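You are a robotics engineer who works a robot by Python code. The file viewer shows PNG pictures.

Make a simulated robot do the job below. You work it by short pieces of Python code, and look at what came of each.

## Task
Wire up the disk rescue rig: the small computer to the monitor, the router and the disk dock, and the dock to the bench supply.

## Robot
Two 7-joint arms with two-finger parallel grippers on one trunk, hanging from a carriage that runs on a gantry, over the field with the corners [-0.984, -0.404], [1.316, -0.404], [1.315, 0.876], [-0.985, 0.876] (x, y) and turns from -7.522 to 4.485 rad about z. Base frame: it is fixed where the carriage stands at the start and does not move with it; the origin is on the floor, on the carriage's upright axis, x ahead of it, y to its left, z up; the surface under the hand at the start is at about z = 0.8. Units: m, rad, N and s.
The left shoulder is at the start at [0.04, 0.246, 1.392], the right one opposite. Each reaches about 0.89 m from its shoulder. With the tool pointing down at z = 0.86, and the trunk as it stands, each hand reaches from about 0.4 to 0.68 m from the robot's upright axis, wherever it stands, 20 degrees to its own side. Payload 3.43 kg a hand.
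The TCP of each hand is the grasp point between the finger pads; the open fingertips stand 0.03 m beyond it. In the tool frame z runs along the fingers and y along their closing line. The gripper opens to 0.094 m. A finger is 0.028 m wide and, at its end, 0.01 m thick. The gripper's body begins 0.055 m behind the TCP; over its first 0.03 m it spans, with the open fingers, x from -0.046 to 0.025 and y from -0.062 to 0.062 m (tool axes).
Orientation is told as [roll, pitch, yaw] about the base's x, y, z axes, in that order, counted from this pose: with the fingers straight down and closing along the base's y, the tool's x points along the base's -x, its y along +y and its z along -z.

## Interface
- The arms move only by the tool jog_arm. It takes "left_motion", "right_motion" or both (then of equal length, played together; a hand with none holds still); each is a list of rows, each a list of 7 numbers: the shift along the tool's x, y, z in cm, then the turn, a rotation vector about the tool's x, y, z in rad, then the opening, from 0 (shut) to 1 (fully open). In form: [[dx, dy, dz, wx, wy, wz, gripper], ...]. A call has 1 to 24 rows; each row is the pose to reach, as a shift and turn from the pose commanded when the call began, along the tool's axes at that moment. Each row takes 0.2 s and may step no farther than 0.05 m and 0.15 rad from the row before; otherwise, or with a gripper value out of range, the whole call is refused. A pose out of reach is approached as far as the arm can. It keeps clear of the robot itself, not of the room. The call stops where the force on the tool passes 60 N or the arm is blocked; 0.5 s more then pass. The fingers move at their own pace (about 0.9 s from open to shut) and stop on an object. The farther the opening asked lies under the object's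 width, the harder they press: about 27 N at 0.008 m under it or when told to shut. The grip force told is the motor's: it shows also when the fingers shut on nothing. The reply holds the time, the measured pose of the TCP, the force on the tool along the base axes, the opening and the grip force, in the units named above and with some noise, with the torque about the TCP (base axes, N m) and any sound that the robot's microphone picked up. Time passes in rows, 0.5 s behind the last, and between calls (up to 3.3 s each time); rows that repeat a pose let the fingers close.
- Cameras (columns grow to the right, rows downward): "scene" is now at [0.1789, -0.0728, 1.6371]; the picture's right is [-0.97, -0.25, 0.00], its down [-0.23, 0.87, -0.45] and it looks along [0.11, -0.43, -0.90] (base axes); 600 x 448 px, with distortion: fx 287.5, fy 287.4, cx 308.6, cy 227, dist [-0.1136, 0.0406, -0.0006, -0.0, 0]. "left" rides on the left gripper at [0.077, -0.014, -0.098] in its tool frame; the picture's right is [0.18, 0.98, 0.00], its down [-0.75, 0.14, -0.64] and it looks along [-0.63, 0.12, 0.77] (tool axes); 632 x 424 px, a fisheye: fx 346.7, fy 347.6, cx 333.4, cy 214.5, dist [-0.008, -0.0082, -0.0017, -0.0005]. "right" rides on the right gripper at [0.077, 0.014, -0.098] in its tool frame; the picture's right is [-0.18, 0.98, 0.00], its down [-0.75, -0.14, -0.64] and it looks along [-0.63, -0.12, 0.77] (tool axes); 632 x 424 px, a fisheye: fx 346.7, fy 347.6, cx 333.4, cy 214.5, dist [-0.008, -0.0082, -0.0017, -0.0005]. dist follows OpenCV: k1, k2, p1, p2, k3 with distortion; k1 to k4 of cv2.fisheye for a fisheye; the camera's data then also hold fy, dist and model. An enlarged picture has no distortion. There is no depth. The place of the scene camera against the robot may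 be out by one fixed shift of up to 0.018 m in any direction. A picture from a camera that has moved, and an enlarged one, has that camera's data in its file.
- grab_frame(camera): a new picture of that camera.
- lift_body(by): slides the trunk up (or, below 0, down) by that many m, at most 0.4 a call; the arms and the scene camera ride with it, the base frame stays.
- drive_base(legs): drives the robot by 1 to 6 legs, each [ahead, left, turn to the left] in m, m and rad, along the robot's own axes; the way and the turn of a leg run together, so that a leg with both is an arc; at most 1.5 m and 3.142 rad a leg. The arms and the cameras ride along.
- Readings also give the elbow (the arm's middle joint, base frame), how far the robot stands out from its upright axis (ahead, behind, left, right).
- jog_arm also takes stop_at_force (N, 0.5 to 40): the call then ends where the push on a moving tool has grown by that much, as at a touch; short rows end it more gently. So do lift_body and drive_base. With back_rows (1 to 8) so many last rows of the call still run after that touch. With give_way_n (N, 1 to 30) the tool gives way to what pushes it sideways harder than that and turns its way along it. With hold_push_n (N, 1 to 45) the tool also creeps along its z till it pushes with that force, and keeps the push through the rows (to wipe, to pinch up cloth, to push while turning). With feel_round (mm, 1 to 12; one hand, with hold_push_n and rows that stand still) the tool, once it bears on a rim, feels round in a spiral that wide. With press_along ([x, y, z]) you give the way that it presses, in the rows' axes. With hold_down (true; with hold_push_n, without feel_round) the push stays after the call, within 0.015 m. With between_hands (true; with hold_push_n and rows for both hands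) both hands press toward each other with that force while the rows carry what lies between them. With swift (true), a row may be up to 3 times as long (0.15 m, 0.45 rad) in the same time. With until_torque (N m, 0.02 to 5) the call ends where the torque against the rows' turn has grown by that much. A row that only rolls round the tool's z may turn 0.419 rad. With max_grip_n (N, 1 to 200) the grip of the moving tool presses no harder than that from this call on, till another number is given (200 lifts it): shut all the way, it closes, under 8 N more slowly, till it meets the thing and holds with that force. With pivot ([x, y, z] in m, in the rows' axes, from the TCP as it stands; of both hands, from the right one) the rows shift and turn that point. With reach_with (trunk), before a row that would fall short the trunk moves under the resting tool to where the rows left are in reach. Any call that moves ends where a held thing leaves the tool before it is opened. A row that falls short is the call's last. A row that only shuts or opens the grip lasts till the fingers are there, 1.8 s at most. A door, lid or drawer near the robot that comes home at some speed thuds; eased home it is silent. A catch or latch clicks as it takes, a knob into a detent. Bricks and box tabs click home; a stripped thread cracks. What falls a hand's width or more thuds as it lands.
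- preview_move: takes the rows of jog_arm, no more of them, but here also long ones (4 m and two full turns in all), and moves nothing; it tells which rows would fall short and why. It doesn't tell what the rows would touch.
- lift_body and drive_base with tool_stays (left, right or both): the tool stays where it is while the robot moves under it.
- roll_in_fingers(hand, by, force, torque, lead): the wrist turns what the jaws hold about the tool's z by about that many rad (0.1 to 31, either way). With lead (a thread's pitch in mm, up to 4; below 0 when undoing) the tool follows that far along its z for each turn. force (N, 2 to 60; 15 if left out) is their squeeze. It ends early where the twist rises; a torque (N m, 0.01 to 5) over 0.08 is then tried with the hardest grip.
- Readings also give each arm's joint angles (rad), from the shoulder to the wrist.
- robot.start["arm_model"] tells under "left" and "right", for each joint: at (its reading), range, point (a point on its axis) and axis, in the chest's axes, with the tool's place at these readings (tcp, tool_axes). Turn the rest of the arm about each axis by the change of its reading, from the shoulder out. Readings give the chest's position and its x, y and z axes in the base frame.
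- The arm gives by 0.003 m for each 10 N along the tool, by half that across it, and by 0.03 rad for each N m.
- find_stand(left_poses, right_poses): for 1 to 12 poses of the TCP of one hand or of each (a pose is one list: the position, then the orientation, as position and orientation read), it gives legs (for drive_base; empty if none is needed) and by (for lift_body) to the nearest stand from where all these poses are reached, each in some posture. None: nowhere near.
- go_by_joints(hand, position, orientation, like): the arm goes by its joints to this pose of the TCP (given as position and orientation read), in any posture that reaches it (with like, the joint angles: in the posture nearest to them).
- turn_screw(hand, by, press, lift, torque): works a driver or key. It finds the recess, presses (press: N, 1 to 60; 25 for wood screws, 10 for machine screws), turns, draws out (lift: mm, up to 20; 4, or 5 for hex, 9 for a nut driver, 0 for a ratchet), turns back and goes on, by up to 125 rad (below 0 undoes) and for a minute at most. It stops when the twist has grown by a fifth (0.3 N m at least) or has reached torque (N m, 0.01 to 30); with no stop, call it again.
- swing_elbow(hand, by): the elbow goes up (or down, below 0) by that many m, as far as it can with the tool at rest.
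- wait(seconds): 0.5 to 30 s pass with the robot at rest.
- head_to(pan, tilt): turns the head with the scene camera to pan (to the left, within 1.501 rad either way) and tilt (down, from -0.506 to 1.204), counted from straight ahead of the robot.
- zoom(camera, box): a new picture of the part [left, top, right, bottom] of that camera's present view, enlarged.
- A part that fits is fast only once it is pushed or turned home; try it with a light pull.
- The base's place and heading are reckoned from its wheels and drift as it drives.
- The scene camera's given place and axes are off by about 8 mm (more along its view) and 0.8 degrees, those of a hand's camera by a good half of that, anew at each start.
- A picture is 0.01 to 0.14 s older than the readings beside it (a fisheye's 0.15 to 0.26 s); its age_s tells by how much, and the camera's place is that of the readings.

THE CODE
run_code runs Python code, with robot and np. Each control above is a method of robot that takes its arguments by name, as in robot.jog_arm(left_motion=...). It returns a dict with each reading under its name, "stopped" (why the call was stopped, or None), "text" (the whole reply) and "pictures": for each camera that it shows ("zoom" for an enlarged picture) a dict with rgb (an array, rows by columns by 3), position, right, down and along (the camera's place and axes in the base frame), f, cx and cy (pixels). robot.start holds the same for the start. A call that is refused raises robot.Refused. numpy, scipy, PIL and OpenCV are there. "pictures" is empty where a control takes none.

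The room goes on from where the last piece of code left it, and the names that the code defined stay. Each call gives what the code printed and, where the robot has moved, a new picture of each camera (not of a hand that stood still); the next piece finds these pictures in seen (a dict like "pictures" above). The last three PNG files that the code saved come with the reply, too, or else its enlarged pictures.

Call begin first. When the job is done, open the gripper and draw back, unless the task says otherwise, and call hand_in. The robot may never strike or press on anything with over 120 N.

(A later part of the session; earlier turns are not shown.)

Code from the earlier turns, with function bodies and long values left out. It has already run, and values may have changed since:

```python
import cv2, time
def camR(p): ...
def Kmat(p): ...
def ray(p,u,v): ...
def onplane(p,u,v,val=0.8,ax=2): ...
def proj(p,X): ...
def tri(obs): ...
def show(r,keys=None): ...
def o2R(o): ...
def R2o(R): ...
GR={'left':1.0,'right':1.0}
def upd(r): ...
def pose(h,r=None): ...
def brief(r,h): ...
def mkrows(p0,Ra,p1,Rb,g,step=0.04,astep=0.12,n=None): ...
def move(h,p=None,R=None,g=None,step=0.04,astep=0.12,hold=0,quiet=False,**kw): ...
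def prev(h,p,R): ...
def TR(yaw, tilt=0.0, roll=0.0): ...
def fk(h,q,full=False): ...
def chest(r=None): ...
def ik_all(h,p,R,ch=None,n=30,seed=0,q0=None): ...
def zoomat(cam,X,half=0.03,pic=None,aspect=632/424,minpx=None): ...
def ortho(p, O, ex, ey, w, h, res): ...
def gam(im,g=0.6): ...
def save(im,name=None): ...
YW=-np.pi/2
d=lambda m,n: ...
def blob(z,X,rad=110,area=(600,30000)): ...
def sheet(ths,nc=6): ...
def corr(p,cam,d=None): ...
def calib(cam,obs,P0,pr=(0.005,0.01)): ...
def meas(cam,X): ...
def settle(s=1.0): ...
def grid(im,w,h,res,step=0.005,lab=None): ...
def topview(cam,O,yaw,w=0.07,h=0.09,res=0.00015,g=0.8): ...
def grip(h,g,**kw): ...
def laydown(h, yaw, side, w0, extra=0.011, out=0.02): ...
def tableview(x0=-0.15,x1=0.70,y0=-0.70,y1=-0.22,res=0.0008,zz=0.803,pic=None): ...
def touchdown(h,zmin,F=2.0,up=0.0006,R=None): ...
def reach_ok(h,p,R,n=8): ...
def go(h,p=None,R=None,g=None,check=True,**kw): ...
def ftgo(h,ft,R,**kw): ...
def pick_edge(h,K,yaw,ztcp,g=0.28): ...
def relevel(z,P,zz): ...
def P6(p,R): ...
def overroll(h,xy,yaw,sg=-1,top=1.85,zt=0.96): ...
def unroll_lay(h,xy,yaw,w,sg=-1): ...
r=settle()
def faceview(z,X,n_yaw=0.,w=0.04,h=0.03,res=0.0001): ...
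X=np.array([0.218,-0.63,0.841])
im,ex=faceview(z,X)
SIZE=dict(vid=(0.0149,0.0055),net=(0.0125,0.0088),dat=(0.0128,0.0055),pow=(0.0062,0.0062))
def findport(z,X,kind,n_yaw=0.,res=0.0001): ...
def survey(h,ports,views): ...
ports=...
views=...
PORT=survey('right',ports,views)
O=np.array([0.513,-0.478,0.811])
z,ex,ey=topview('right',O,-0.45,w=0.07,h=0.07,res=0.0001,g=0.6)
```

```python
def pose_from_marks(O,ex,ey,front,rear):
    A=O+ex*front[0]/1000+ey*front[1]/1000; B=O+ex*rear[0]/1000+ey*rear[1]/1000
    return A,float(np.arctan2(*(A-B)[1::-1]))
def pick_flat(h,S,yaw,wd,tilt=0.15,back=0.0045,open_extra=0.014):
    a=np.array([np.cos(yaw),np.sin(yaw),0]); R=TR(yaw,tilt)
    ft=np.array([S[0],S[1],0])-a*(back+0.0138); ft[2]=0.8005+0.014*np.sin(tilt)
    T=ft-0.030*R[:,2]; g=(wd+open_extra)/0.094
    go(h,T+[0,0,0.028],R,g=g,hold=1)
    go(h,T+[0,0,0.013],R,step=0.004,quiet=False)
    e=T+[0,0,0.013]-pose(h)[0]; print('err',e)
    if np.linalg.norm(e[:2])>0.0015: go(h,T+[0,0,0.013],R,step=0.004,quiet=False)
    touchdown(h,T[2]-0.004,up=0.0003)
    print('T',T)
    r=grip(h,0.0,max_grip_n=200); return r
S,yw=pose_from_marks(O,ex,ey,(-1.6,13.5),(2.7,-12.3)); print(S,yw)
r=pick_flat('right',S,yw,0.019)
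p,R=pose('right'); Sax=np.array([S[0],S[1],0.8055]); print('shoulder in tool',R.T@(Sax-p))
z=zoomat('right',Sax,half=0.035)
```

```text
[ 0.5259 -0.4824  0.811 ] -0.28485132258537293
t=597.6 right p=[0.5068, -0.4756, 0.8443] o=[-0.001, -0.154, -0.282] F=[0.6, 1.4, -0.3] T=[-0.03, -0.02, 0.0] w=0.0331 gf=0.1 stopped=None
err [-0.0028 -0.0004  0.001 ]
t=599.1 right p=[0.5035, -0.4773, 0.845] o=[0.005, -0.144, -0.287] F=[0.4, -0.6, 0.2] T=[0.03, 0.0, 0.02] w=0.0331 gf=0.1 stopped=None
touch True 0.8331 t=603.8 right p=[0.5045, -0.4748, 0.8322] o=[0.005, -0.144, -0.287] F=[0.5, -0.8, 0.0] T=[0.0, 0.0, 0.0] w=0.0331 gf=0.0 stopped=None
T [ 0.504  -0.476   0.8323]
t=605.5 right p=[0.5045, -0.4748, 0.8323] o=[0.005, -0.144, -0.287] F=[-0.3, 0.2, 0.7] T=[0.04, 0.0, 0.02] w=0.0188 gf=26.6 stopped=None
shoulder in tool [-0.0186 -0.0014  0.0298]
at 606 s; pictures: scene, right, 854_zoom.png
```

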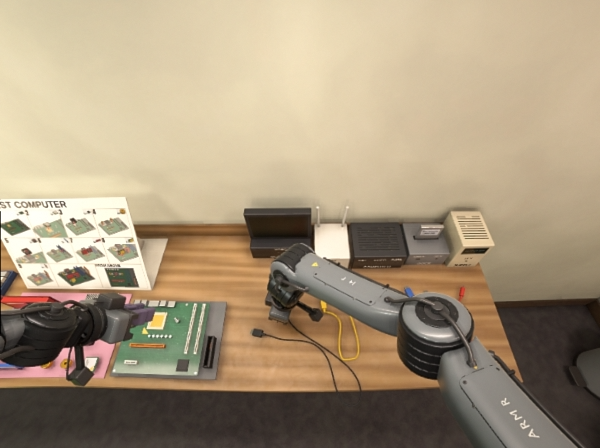

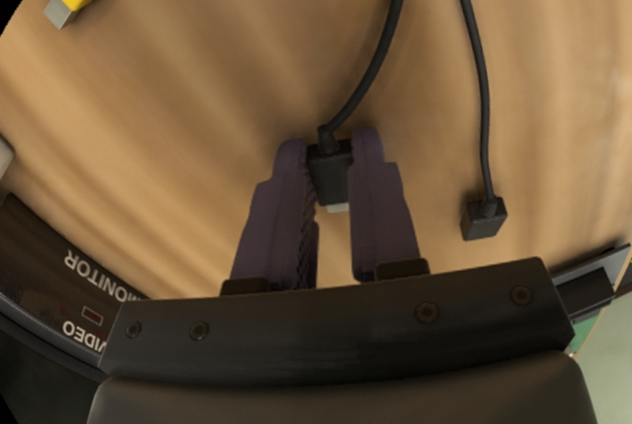

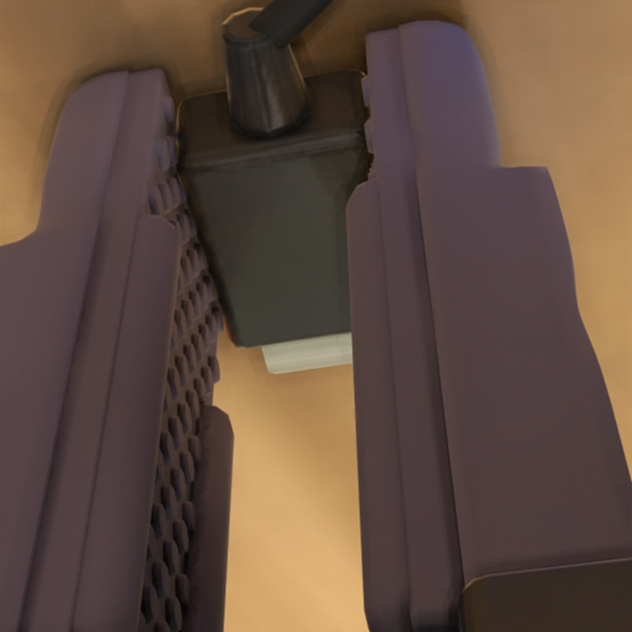

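```python
PLUG=dict(vid=dict(L=0.026,W=0.019,H=0.011,tl=0.0095,tw=0.014,th=0.0045))
HOLD=dict(kind='vid',S=np.array([-0.0186,0,0.0298]),tilt=0.144)
def plug_frame(p,R,H=None):
    H=H or HOLD; t=H['tilt']
    a=R@np.array([-np.cos(t),0,np.sin(t)]); l=R[:,1]; u=np.cross(a,l)
    return p+R@H['S'],a,l,u
def draw_plug(z,p,R,H=None,port=None,scale=1):
    H=H or HOLD; m=PLUG[H['kind']]; S,a,l,u=plug_frame(p,R,H); im=gam(z['rgb'],0.7).copy()
    if scale!=1: im=cv2.resize(im,None,fx=scale,fy=scale,interpolation=cv2.INTER_CUBIC)
    def seg(P,col):
        q=(proj(z,P)+0.5)*scale-0.5; cv2.polylines(im,[np.round(q*16).astype(np.int32)],True,col,1,cv2.LINE_AA,4)
    def rect(x0,x1,w,h): return [S+a*x0+l*w/2+u*h,S+a*x1+l*w/2+u*h,S+a*x1-l*w/2+u*h,S+a*x0-l*w/2+u*h]
    seg(rect(-m['L'],0,m['W'],m['H']/2),(0,255,0)); 
    seg([S-a*m['L']+l*sy*m['W']/2+u*sz*m['H']/2 for sy,sz in((1,1),(1,-1),(-1,-1),(-1,1))],(0,255,0))
    seg(rect(0,m['tl']-0.002,m['tw'],m['th']/2),(255,0,255)); seg([S+a*m['tl']+l*(m['tw']/2-0.0005),S+a*m['tl']-l*(m['tw']/2-0.0005)],(255,0,0))
    return im
p,R=pose('right')
go('right',p+[0,0,0.03],R,step=0.01)
go('right',[0.47,-0.50,0.95],TR(-0.6,0.2),step=0.015)
go('right',[0.30,-0.53,0.97],TR(-1.2,0.25),step=0.015)
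go('right',[0.225,-0.55,0.93],TR(YW,0.144),step=0.015,quiet=False)
p,R=pose('right'); z=corr(zoomat('right',plug_frame(p,R)[0]-0.008*plug_frame(p,R)[1]),'right'); save(draw_plug(z,p,R,scale=1.5))
```

```text
t=617.2 right p=[0.2245, -0.5493, 0.9306] o=[-0.004, -0.146, -1.571] F=[-0.4, -0.1, 0.2] T=[0.01, 0.02, 0.01] w=0.0188 gf=26.6 stopped=None
at 617 s; pictures: scene, right, v29.png
```

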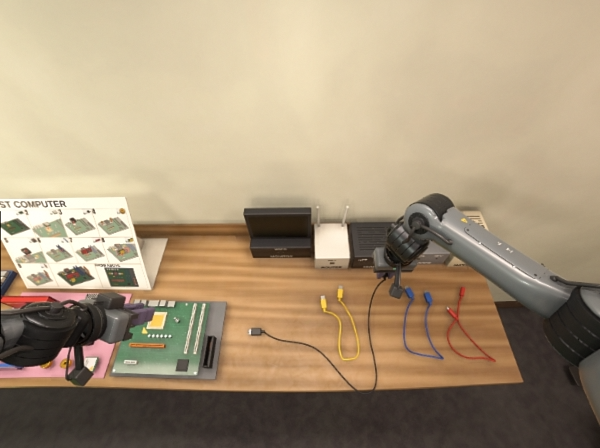

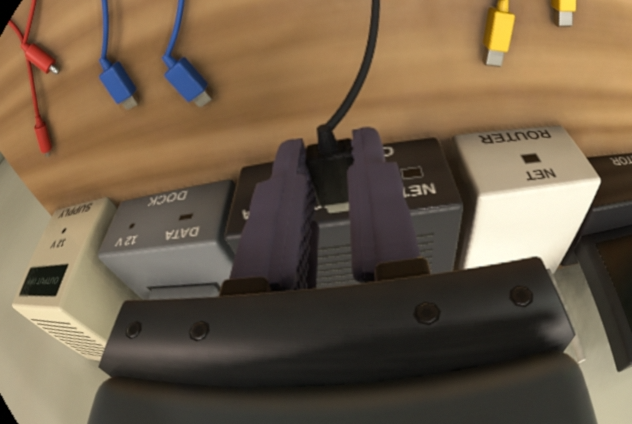

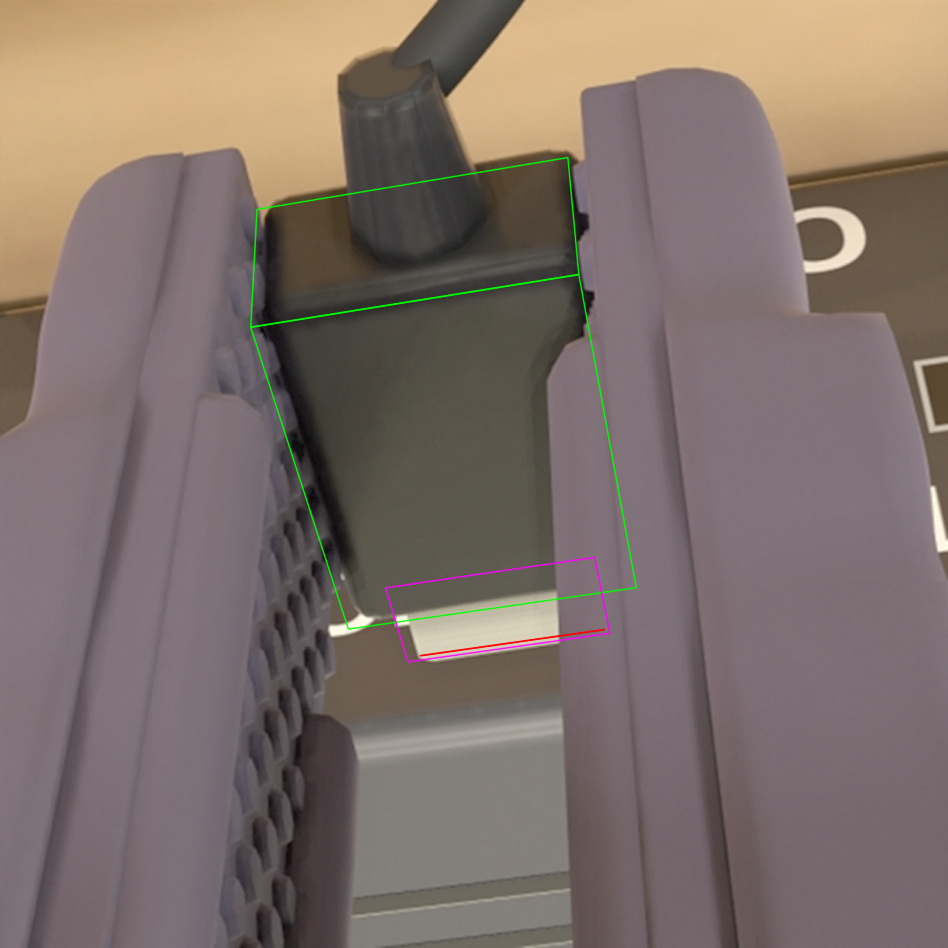

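```python
HOLD['S']=np.array([-0.0182,0.0004,0.0299])
def tcp_for(port,gap,nyaw=0.,H=None,off=(0,0)):
    H=H or HOLD; R=TR(YW+nyaw,H['tilt']); S,a,l,u=plug_frame(np.zeros(3),R,H)
    return np.array(port)-a*(gap+PLUG[H['kind']]['tl'])-S+l*off[0]+u*off[1],R
T,R=tcp_for(PORT['cvid'],0.012)
go('right',T+[0,0.005,0.02],R,step=0.012)
go('right',T,R,step=0.005,quiet=False); print(T)
go('left',[0.55,-0.45,0.98],TR(-2.6,0.5),g=0.0)
go('left',[0.38,-0.515,0.89],TR(-np.pi+0.1,0.6),step=0.02)
go('left',[0.345,-0.52,0.868],TR(-np.pi+0.1,0.6),step=0.01,quiet=False)
def views2(port,both=True):
    p,R=pose('right'); S,a,l,u=plug_frame(p,R); out={}
    for cam in (('right','left') if both else ('right',)):
        z=corr(zoomat(cam,(S+np.array(port))/2),cam); out[cam]=z; im=draw_plug(z,p,R,scale=1.5)
        q=(proj(z,port)[0]+0.5)*1.5-0.5; cv2.drawMarker(im,tuple(int(round(x)) for x in q),(0,255,255),cv2.MARKER_CROSS,14,1)
        save(im[::-1,::-1])
    return out
V=views2(PORT['cvid'])
```

```text
t=622.1 right p=[0.2163, -0.5776, 0.8698] o=[-0.004, -0.143, -1.572] F=[0.6, -0.2, 1.3] T=[0.0, 0.0, 0.01] w=0.0188 gf=27.1 stopped=None
[ 0.2159 -0.5787  0.8687]
t=631.1 left p=[0.3468, -0.5175, 0.866] o=[-0.007, -0.603, -3.044] F=[0.6, 0.4, -0.3] T=[0.02, -0.01, 0.01] w=0.0001 gf=10.5 stopped=None
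at 631 s; pictures: scene, right, left, v30.png, v31.png
```

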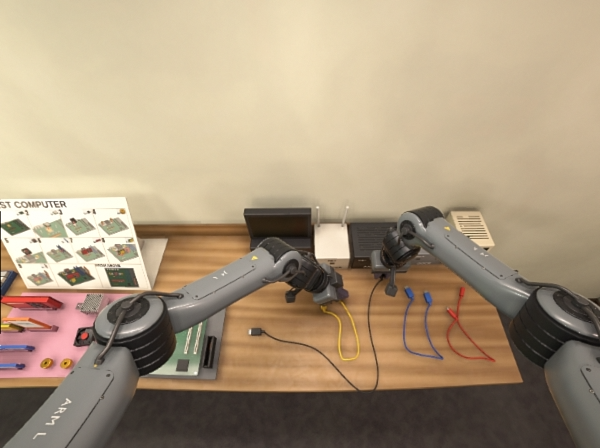

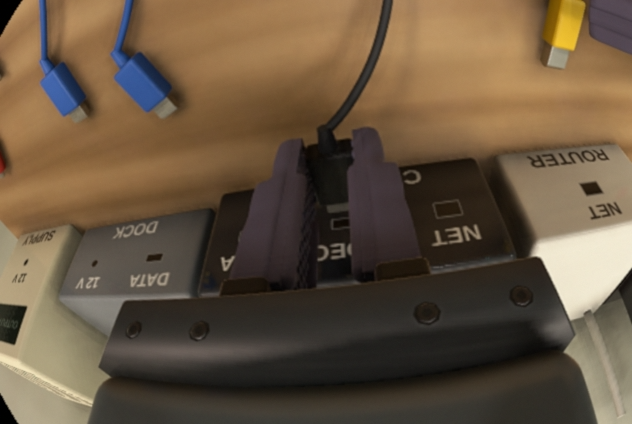

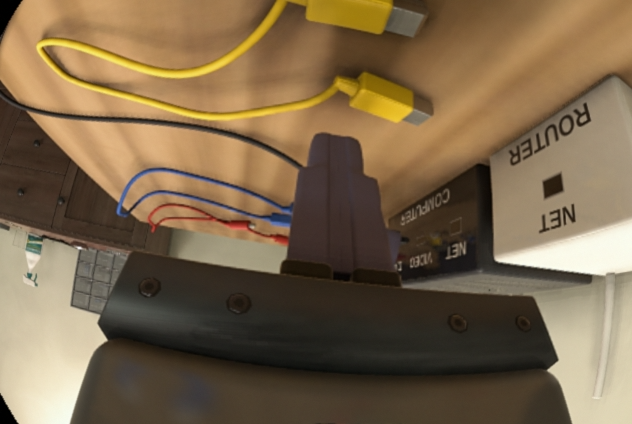

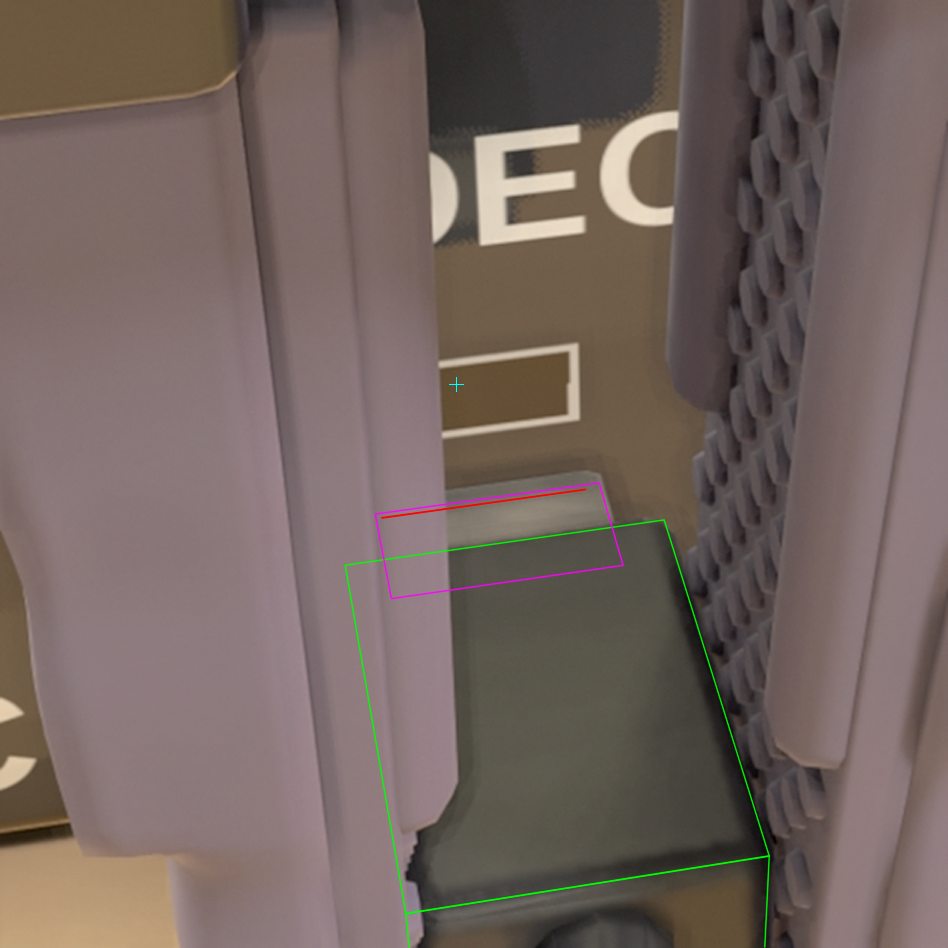

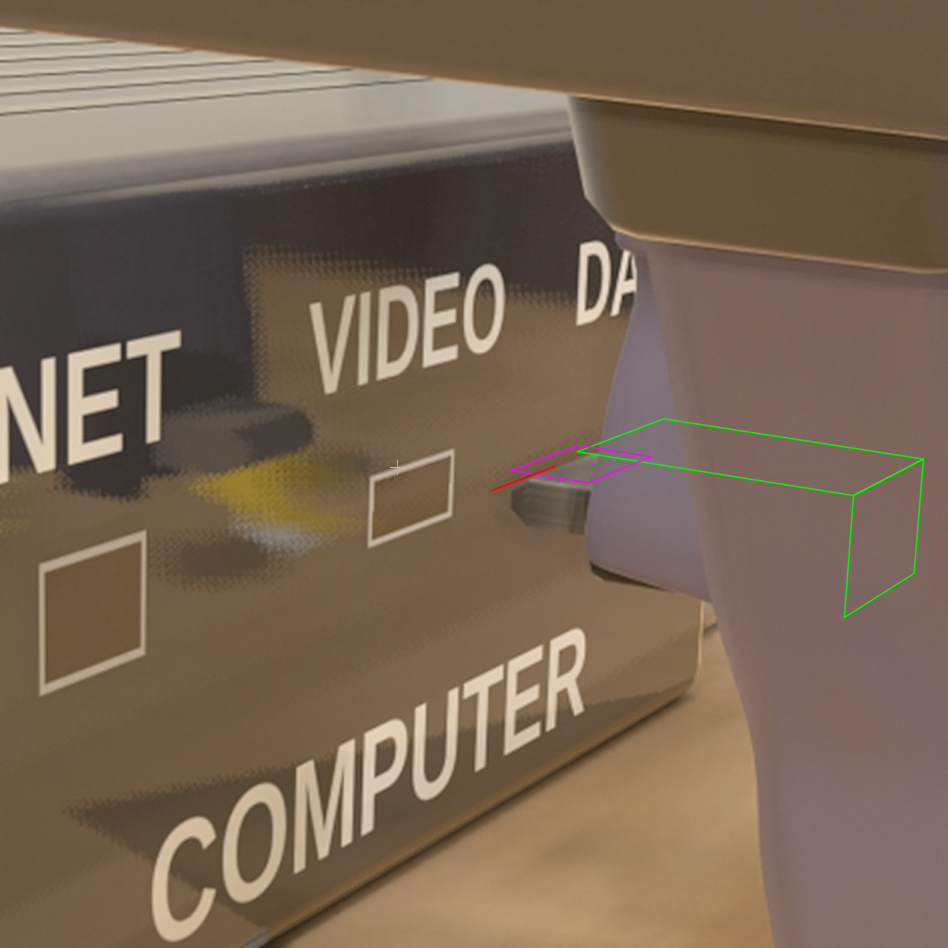

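```python
def unflip(z,u,v,s=1.5):
    n=z['rgb'].shape[0]*s; return ((n-1-u)+0.5)/s-0.5,((n-1-v)+0.5)/s-0.5
def hit(z,uv,P0,n):
    r=ray(z,*unflip(z,*uv)); o=z['position']; return o+r*((P0-o)@n)/(r@n)
def side_err(z,port,port_near,tip_near,kind,side=1):
    p,R=pose('right'); S,a,l,u=plug_frame(p,R); m=PLUG[kind]
    A=hit(z,port_near,port+side*l*(SIZE[kind][0]/2+0.0004),l); B=hit(z,tip_near,S+side*l*(m['tw']/2-0.0005),l)
    print('side view: gap %.1f mm, tip above port %.1f mm'%((A-B)@a*1000,(B-A)[2]*1000))
def top_err(z,port,port_edge,tip_edge,kind):
    p,R=pose('right'); S,a,l,u=plug_frame(p,R); m=PLUG[kind]
    A=hit(z,port_edge,port,a)+l*SIZE[kind][0]/2; B=hit(z,tip_edge,S+u*m['th']/2,u)+l*m['tw']/2
    print('top view: tip left of port %.2f mm; port seen at'%((B-A)@l*1000),A,'model tip',S+a*m['tl'])
side_err(V['left'],PORT['cvid'],(370,512),(512,503),'vid')
top_err(V['right'],PORT['cvid'],(568,383),(605,490),'vid')
def nudge(h,d,n=None,hold=1,w=None,**kw):
    p,R=pose(h); d=np.array(d,float); n=n or max(1,min(20,int(np.ceil(np.linalg.norm(d)/0.001))))
    w=np.zeros(3) if w is None else R.T@np.array(w,float)
    rows=[[float(x) for x in list(R.T@d*100*(i+1)/n)+list(w*(i+1)/n)+[GR[h]]] for i in range(n)]; rows+=[rows[-1]]*hold
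    r=upd(robot.jog_arm(**{h+'_motion':rows},**kw)); st=r['stopped']; F=r[h+'_contact_force']
    ex=[l for l in r['text'].split('\n') if not any(l.startswith(k) for k in ('time_s','left_','right_','trunk travel','robot x','stands out','chest ','head pan','left joints','right joints'))]
    r=settle(0.8); print('moved',((pose(h)[0]-p)*1000).round(1),'p',r[h+'_position'],'o',r[h+'_orientation'],'F',F,r[h+'_contact_force'],'T',r[h+'_torque'],ex); return st
```

```text
side view: gap 13.5 mm, tip above port 2.7 mm
top view: tip left of port 0.07 mm; port seen at [ 0.2162 -0.6225  0.8405] model tip [ 0.2165 -0.6094  0.8428]
at 631 s; pictures: none, as the robot has not moved
```

```python
nudge('right',[0,-0.010,-0.0026])
V=views2(PORT['cvid'])
```

```text
moved [ 1.  -9.9 -3.3] p [0.2173, -0.5875, 0.8665] o [-0.004, -0.143, -1.572] F [-1.1, -0.3, 0.3] [-0.1, 0.0, 0.1] T [-0.01, -0.01, -0.03] []
at 634 s; pictures: scene, right, v32.png, v33.png
```

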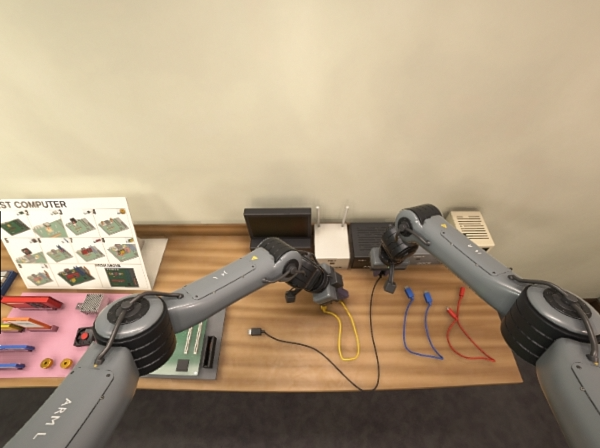

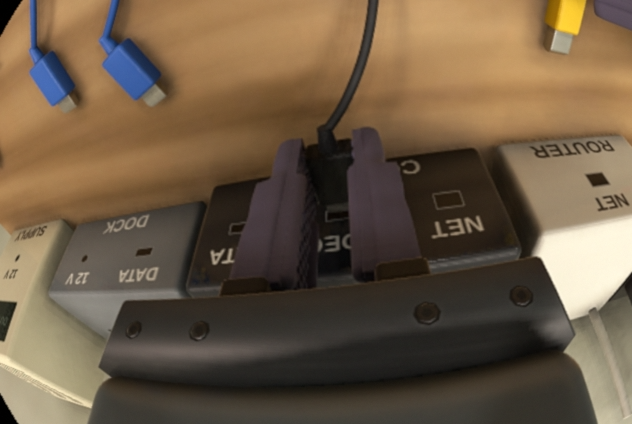

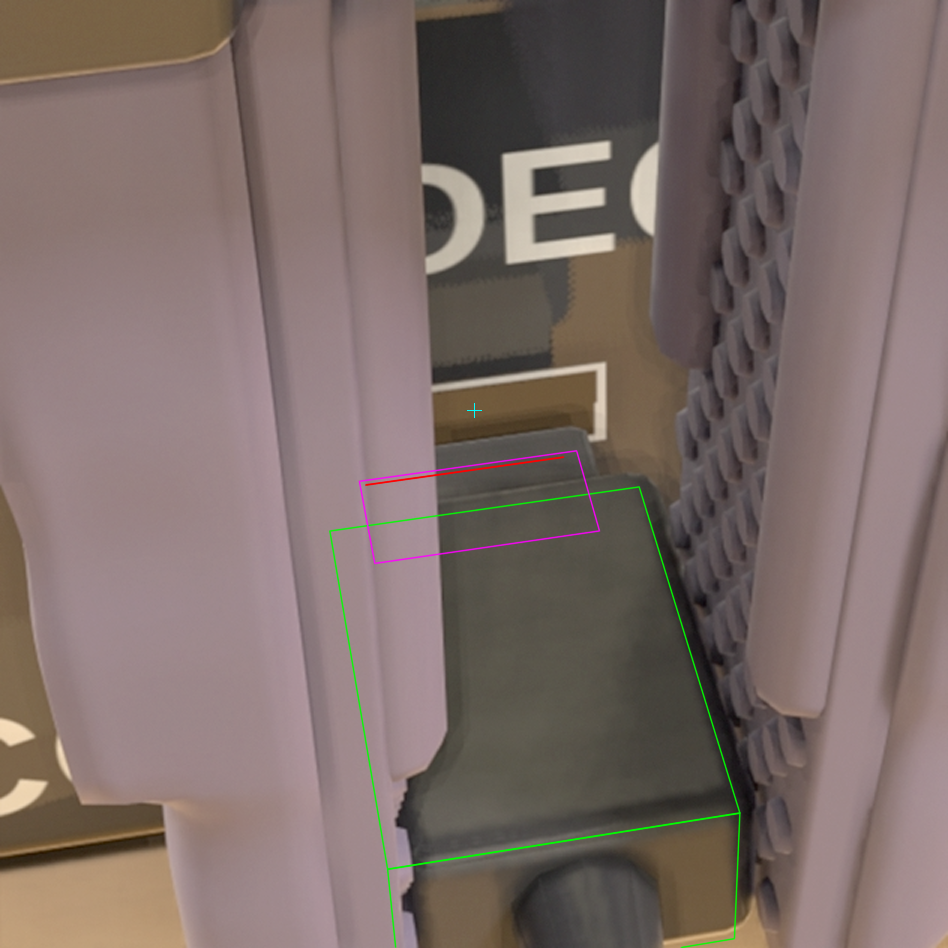

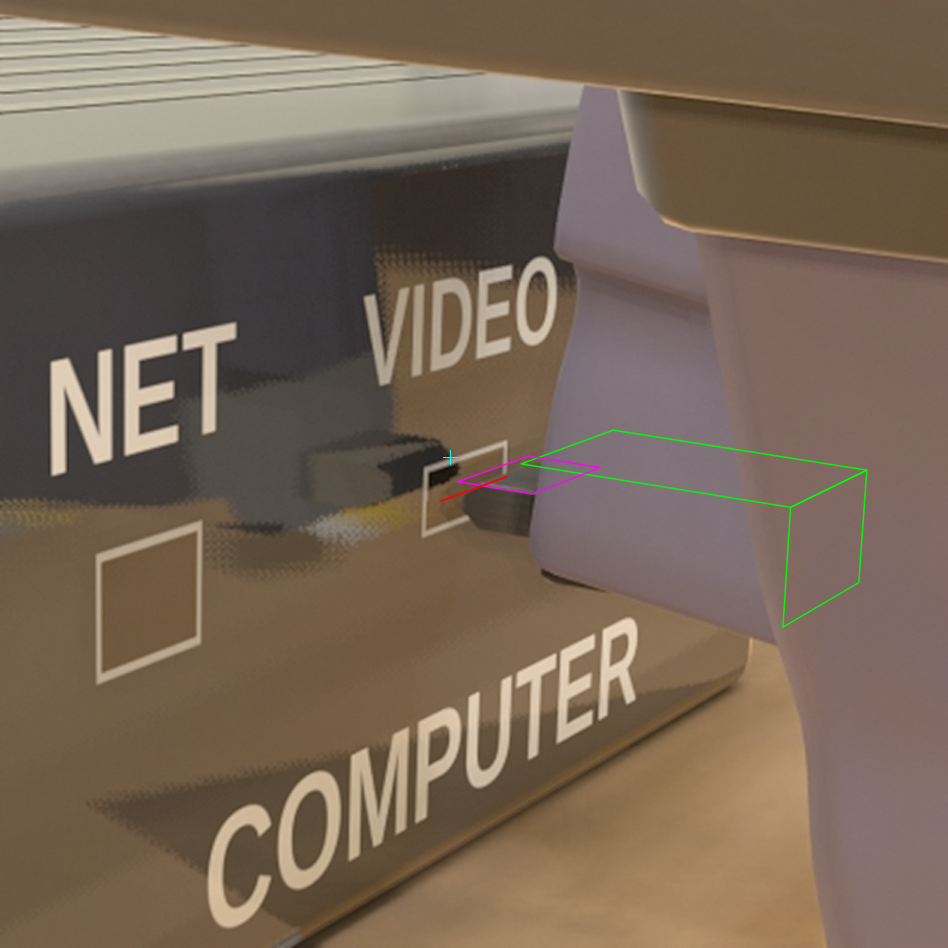

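```python
side_err(V['left'],PORT['cvid'],(424,502),(463,508),'vid')
top_err(V['right'],PORT['cvid'],(595,403),(587,445),'vid')
r=settle(0.5); brief(r,'right')
```

```text
side view: gap 3.9 mm, tip above port 0.0 mm
top view: tip left of port 1.02 mm; port seen at [ 0.2157 -0.6225  0.8409] model tip [ 0.2175 -0.6193  0.8395]
t=634.8 right p=[0.2173, -0.5875, 0.8665] o=[-0.004, -0.143, -1.572] F=[0.9, -0.4, -0.3] T=[0.0, 0.01, -0.04] w=0.0188 gf=27.1 stopped=None
at 635 s; pictures: scene
```

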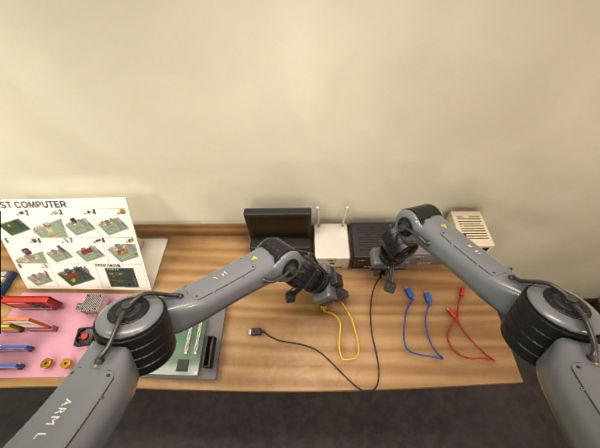

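```python
nudge('right',[-0.001,-0.002,0.0],n=4)
nudge('right',[0,-0.006,0.0],n=12,stop_at_force=4)
V=views2(PORT['cvid'])
```

```text
moved [-1.7 -1.4 -0.6] p [0.2156, -0.5889, 0.8659] o [-0.004, -0.143, -1.572] F [0.9, -0.4, -0.2] [0.3, 0.3, -0.2] T [-0.01, 0.0, 0.01] []
moved [ 0.1 -5.4  0.2] p [0.2157, -0.5943, 0.8661] o [-0.004, -0.143, -1.572] F [-0.4, -0.2, -0.5] [-0.2, -0.4, -0.2] T [0.0, 0.02, 0.0] ["stopped in row 10 (right hand): the force on the tool changed by as much as was asked; the commanded pose now lies on the row's line, as far along as the tool got"]
at 640 s; pictures: scene, right, v34.png, v35.png
```

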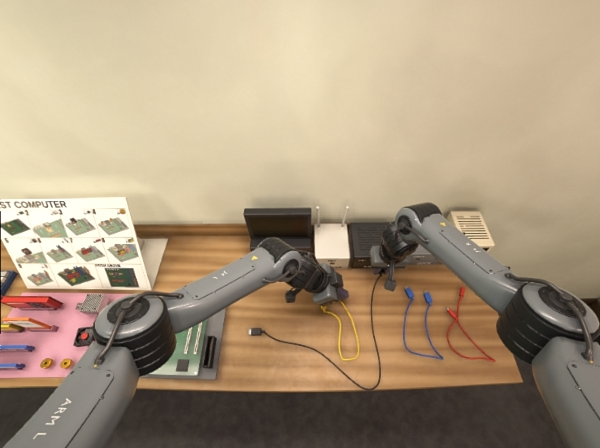

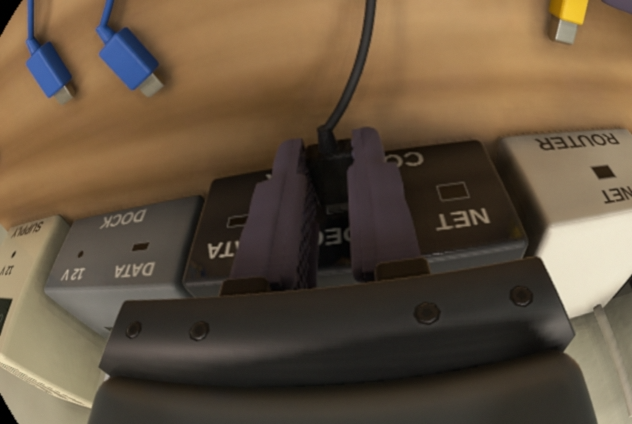

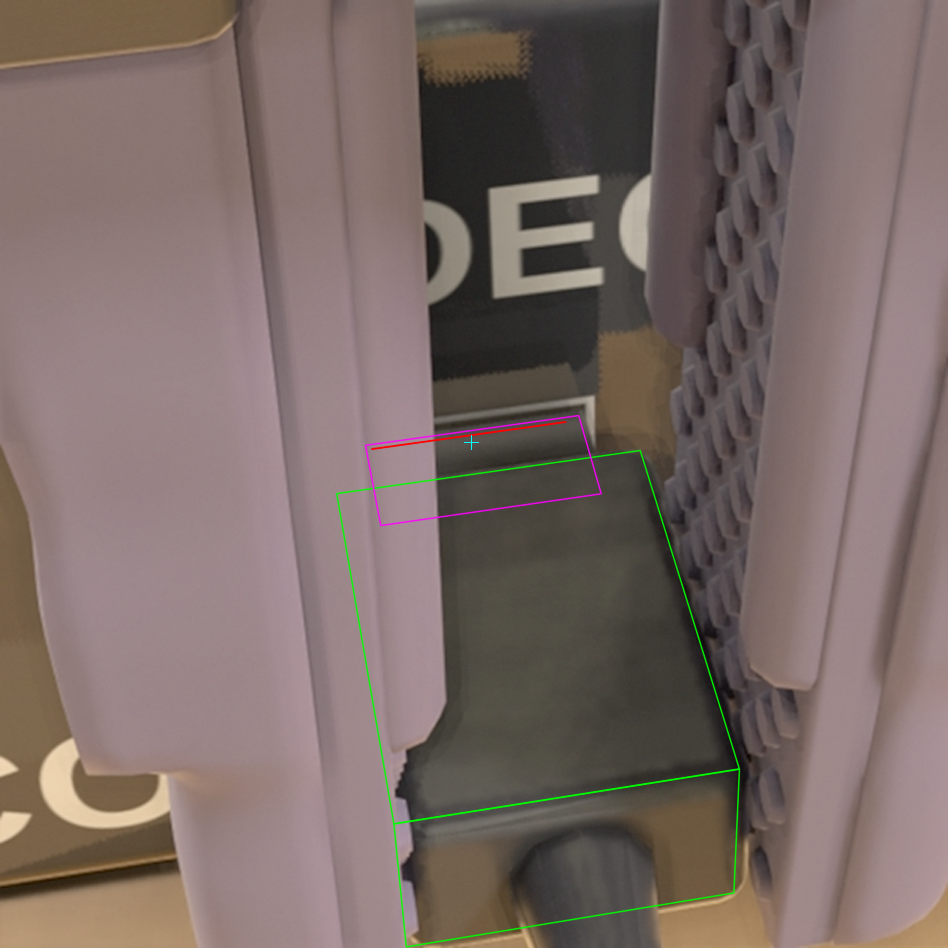

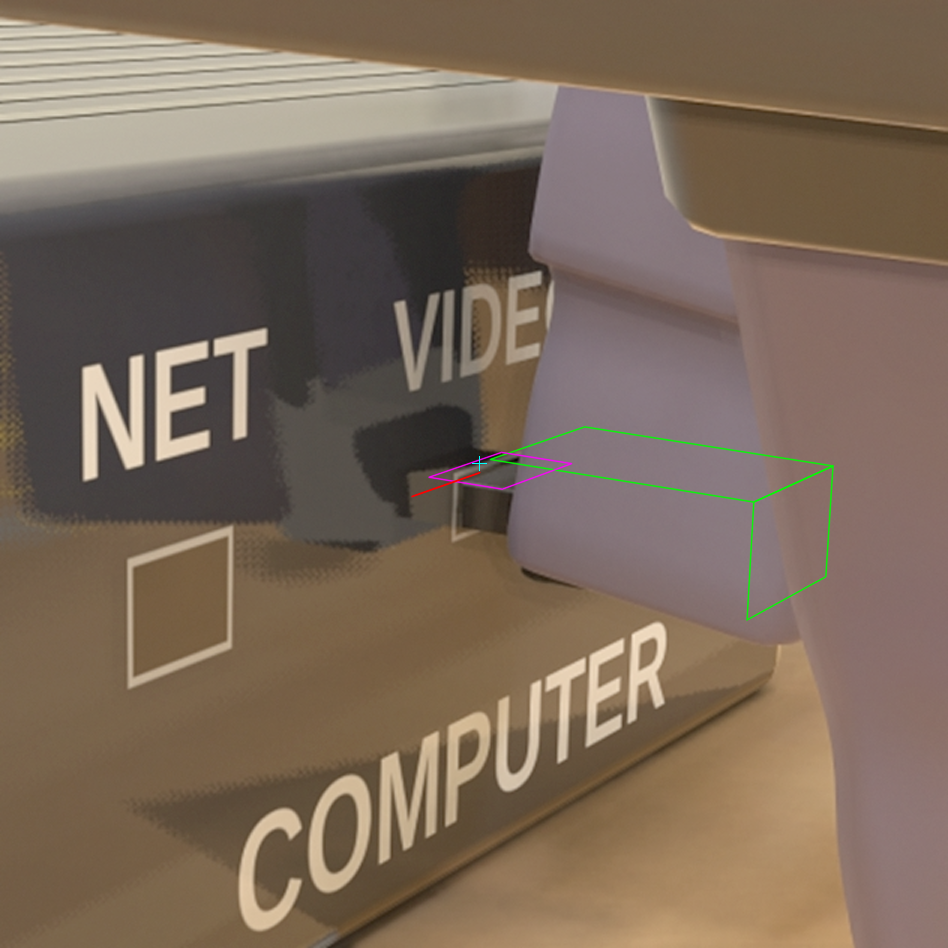

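```python
nudge('right',[0,-0.009,0.0],n=18,stop_at_force=12)
V=views2(PORT['cvid'])
o=findport(V['left'],PORT['cnet']+[0,0,-0.002],'net'); print(o)
```

```text
moved [-0.9 -2.7 -0.5] p [0.2148, -0.597, 0.8656] o [-0.004, -0.136, -1.569] F [-0.7, 5.0, 1.4] [-1.0, 4.6, 0.9] T [0.07, 0.01, -0.06] ["stopped in row 17 (right hand): the force on the tool changed by as much as was asked; the commanded pose now lies on the row's line, as far along as the tool got"]
(array([ 0.2674, -0.6225,  0.8377]), array([514.5934, 220.285 ]), (np.float64(0.0128), np.float64(0.0089)))
at 645 s; pictures: scene, right, v36.png, v37.png
```

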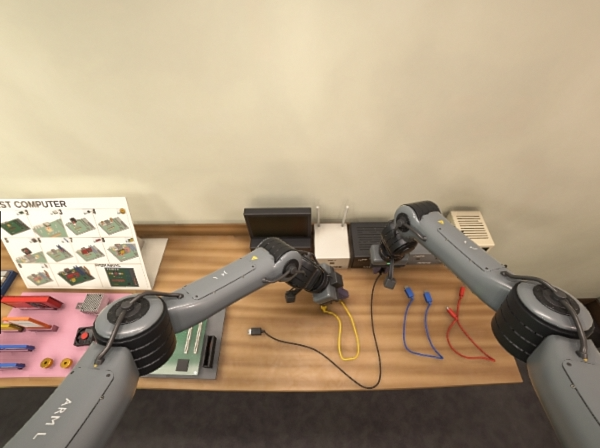

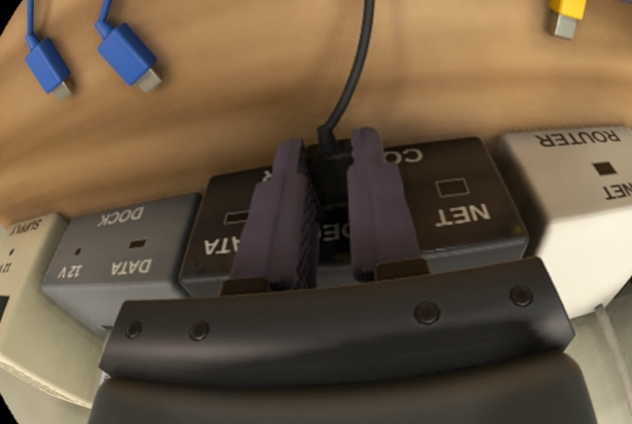

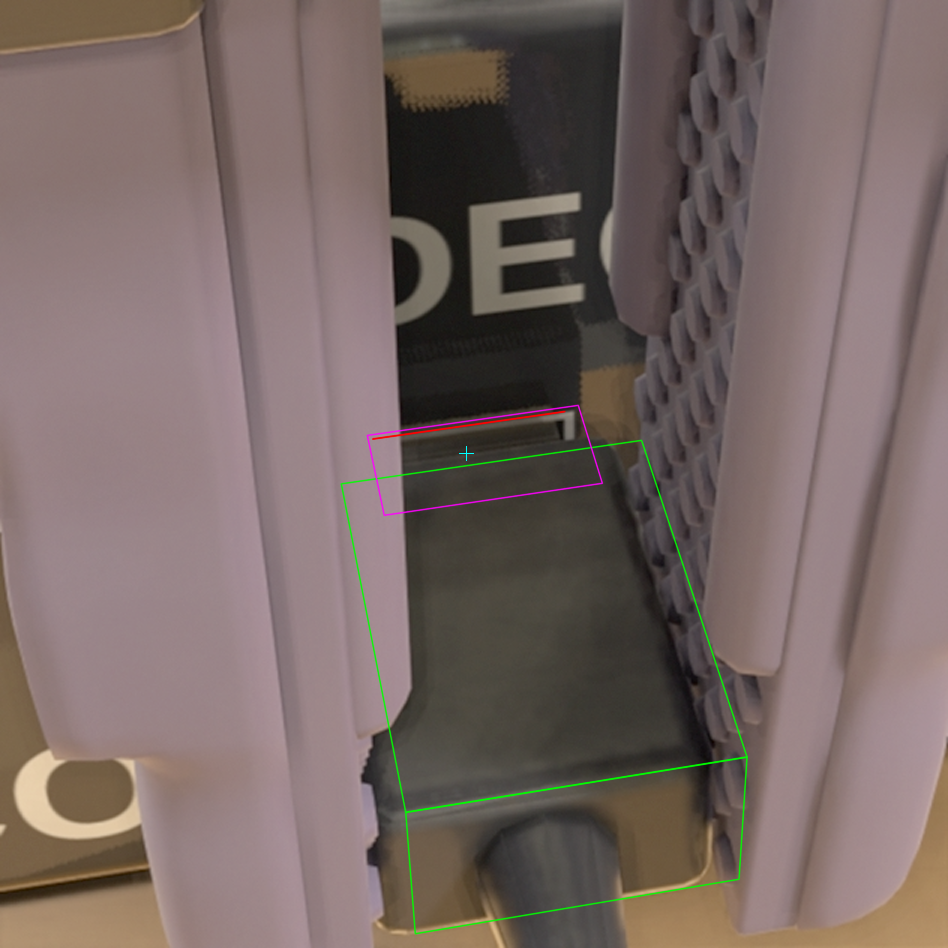

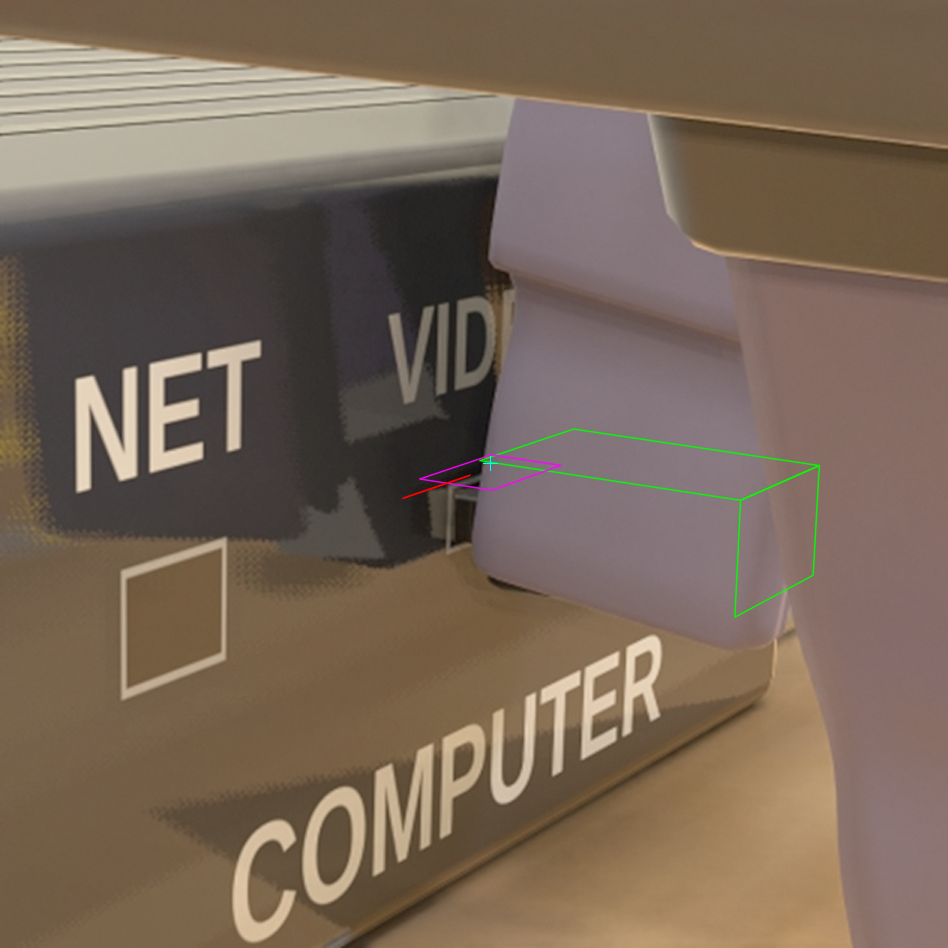

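```python
for i in range(3):
    r=settle(0.5); p,R=pose('right')
    g=robot.grab_frame(camera='right'); f=g['pictures']['right']
    print(r['right_position'],r['right_orientation'],r['right_contact_force'],r['chest position'],R.T@(f['position']-p),R.T@f['along'], r['left_position'],r['left_orientation'])
for cam in ('right','left'):
    z=corr(zoomat(cam,PORT['cnet']),cam); print(cam,findport(z,PORT['cnet'],'net'))
    z=corr(zoomat(cam,[0.3595,-0.624,0.841]),cam); print(cam,findport(z,np.array([0.3595,-0.624,0.841]),'net'))
```

```text
[0.2148, -0.597, 0.8656] [-0.004, -0.136, -1.569] [-1.2, 4.0, 0.5] [0.4352, 0.0291, 1.3481] [ 0.0766  0.0167 -0.098 ] [-0.6293 -0.1186  0.768 ] [0.3469, -0.5163, 0.866] [-0.007, -0.603, -3.044]
[0.2148, -0.597, 0.8656] [-0.004, -0.136, -1.569] [-0.3, 4.1, 1.0] [0.4352, 0.0291, 1.3481] [ 0.0766  0.0167 -0.098 ] [-0.6293 -0.1186  0.768 ] [0.3469, -0.5163, 0.866] [-0.007, -0.603, -3.044]
[0.2148, -0.597, 0.8656] [-0.004, -0.136, -1.569] [-0.6, 3.9, 2.1] [0.4352, 0.0291, 1.3481] [ 0.0766  0.0167 -0.098 ] [-0.6294 -0.1185  0.768 ] [0.3469, -0.5163, 0.866] [-0.007, -0.603, -3.044]
right (array([ 0.2687, -0.6225,  0.841 ]), array([302.5683, 308.4936]), (np.float64(0.01285), np.float64(0.0089)))
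right (array([ 0.3598, -0.624 ,  0.8398]), array([411.7309, 315.5944]), (np.float64(0.0132), np.float64(0.0092)))
left (array([ 0.2675, -0.6225,  0.8377]), array([285.9535, 279.3539]), (np.float64(0.01285), np.float64(0.0089)))
left (array([ 0.356 , -0.624 ,  0.8373]), array([235.1383, 298.2186]), (np.float64(0.01315), np.float64(0.00915)))
at 646 s; pictures: scene, 924_zoom.png, 926_zoom.png, 928_zoom.png
```

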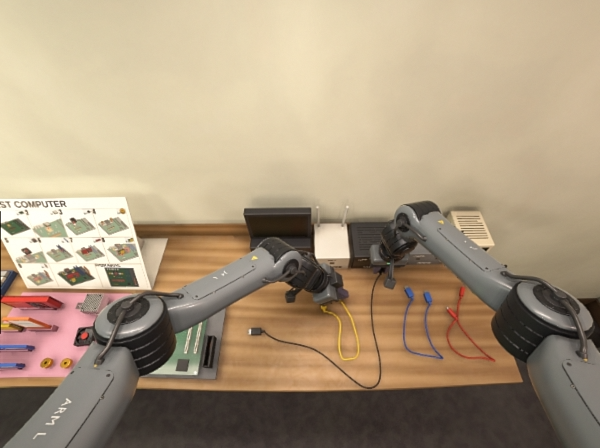

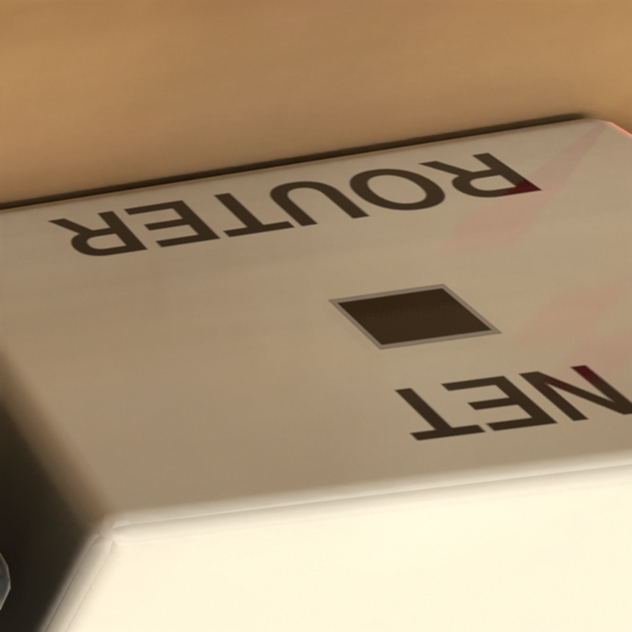

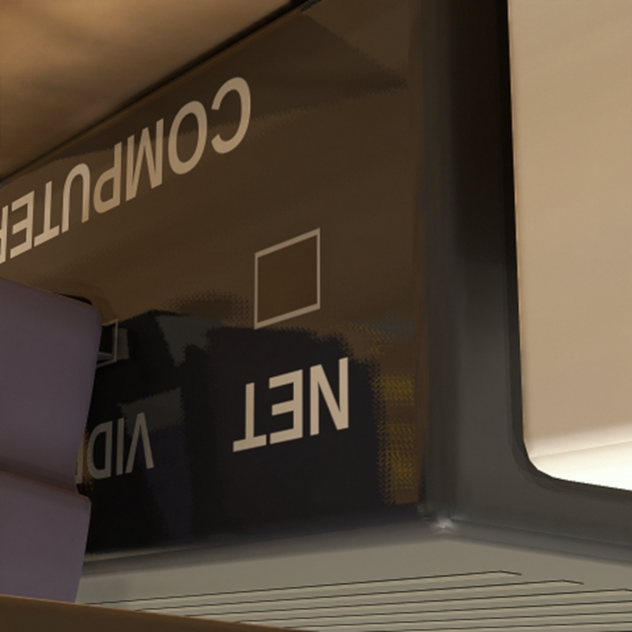

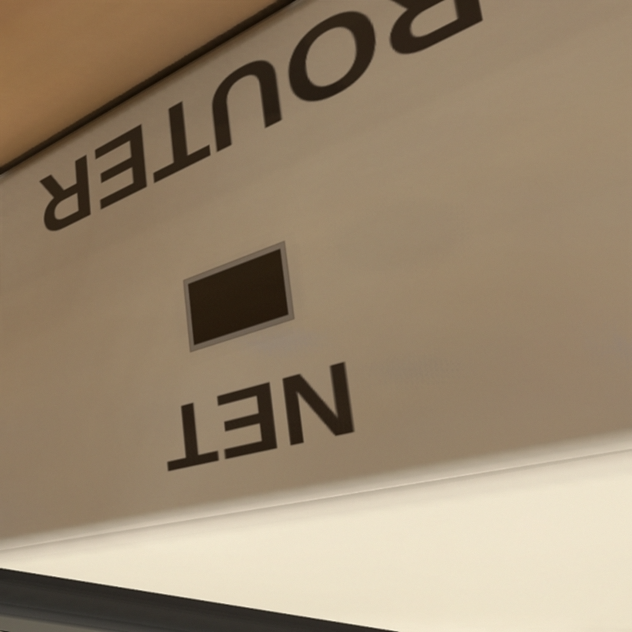

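```python
nudge('right',[0,-0.012,0.0],n=20,stop_at_force=18)
V=views2(PORT['cvid'])
o=findport(V['left'],PORT['cnet']+[0,0,-0.002],'net'); print(o)
```

```text
moved [ 1.5 -5.4  0.4] p [0.2163, -0.6024, 0.866] o [-0.001, -0.136, -1.571] F [-1.1, 6.8, 1.0] [-0.9, 6.0, 2.9] T [0.11, 0.03, -0.04] ['heard: snap', "stopped in row 20 (right hand): the force on the tool changed by as much as was asked; the commanded pose now lies on the row's line, as far along as the tool got"]
(array([ 0.2675, -0.6225,  0.8378]), array([494.0458, 217.8884]), (np.float64(0.0129), np.float64(0.0089)))
at 651 s; pictures: scene, right, v38.png, v39.png
```

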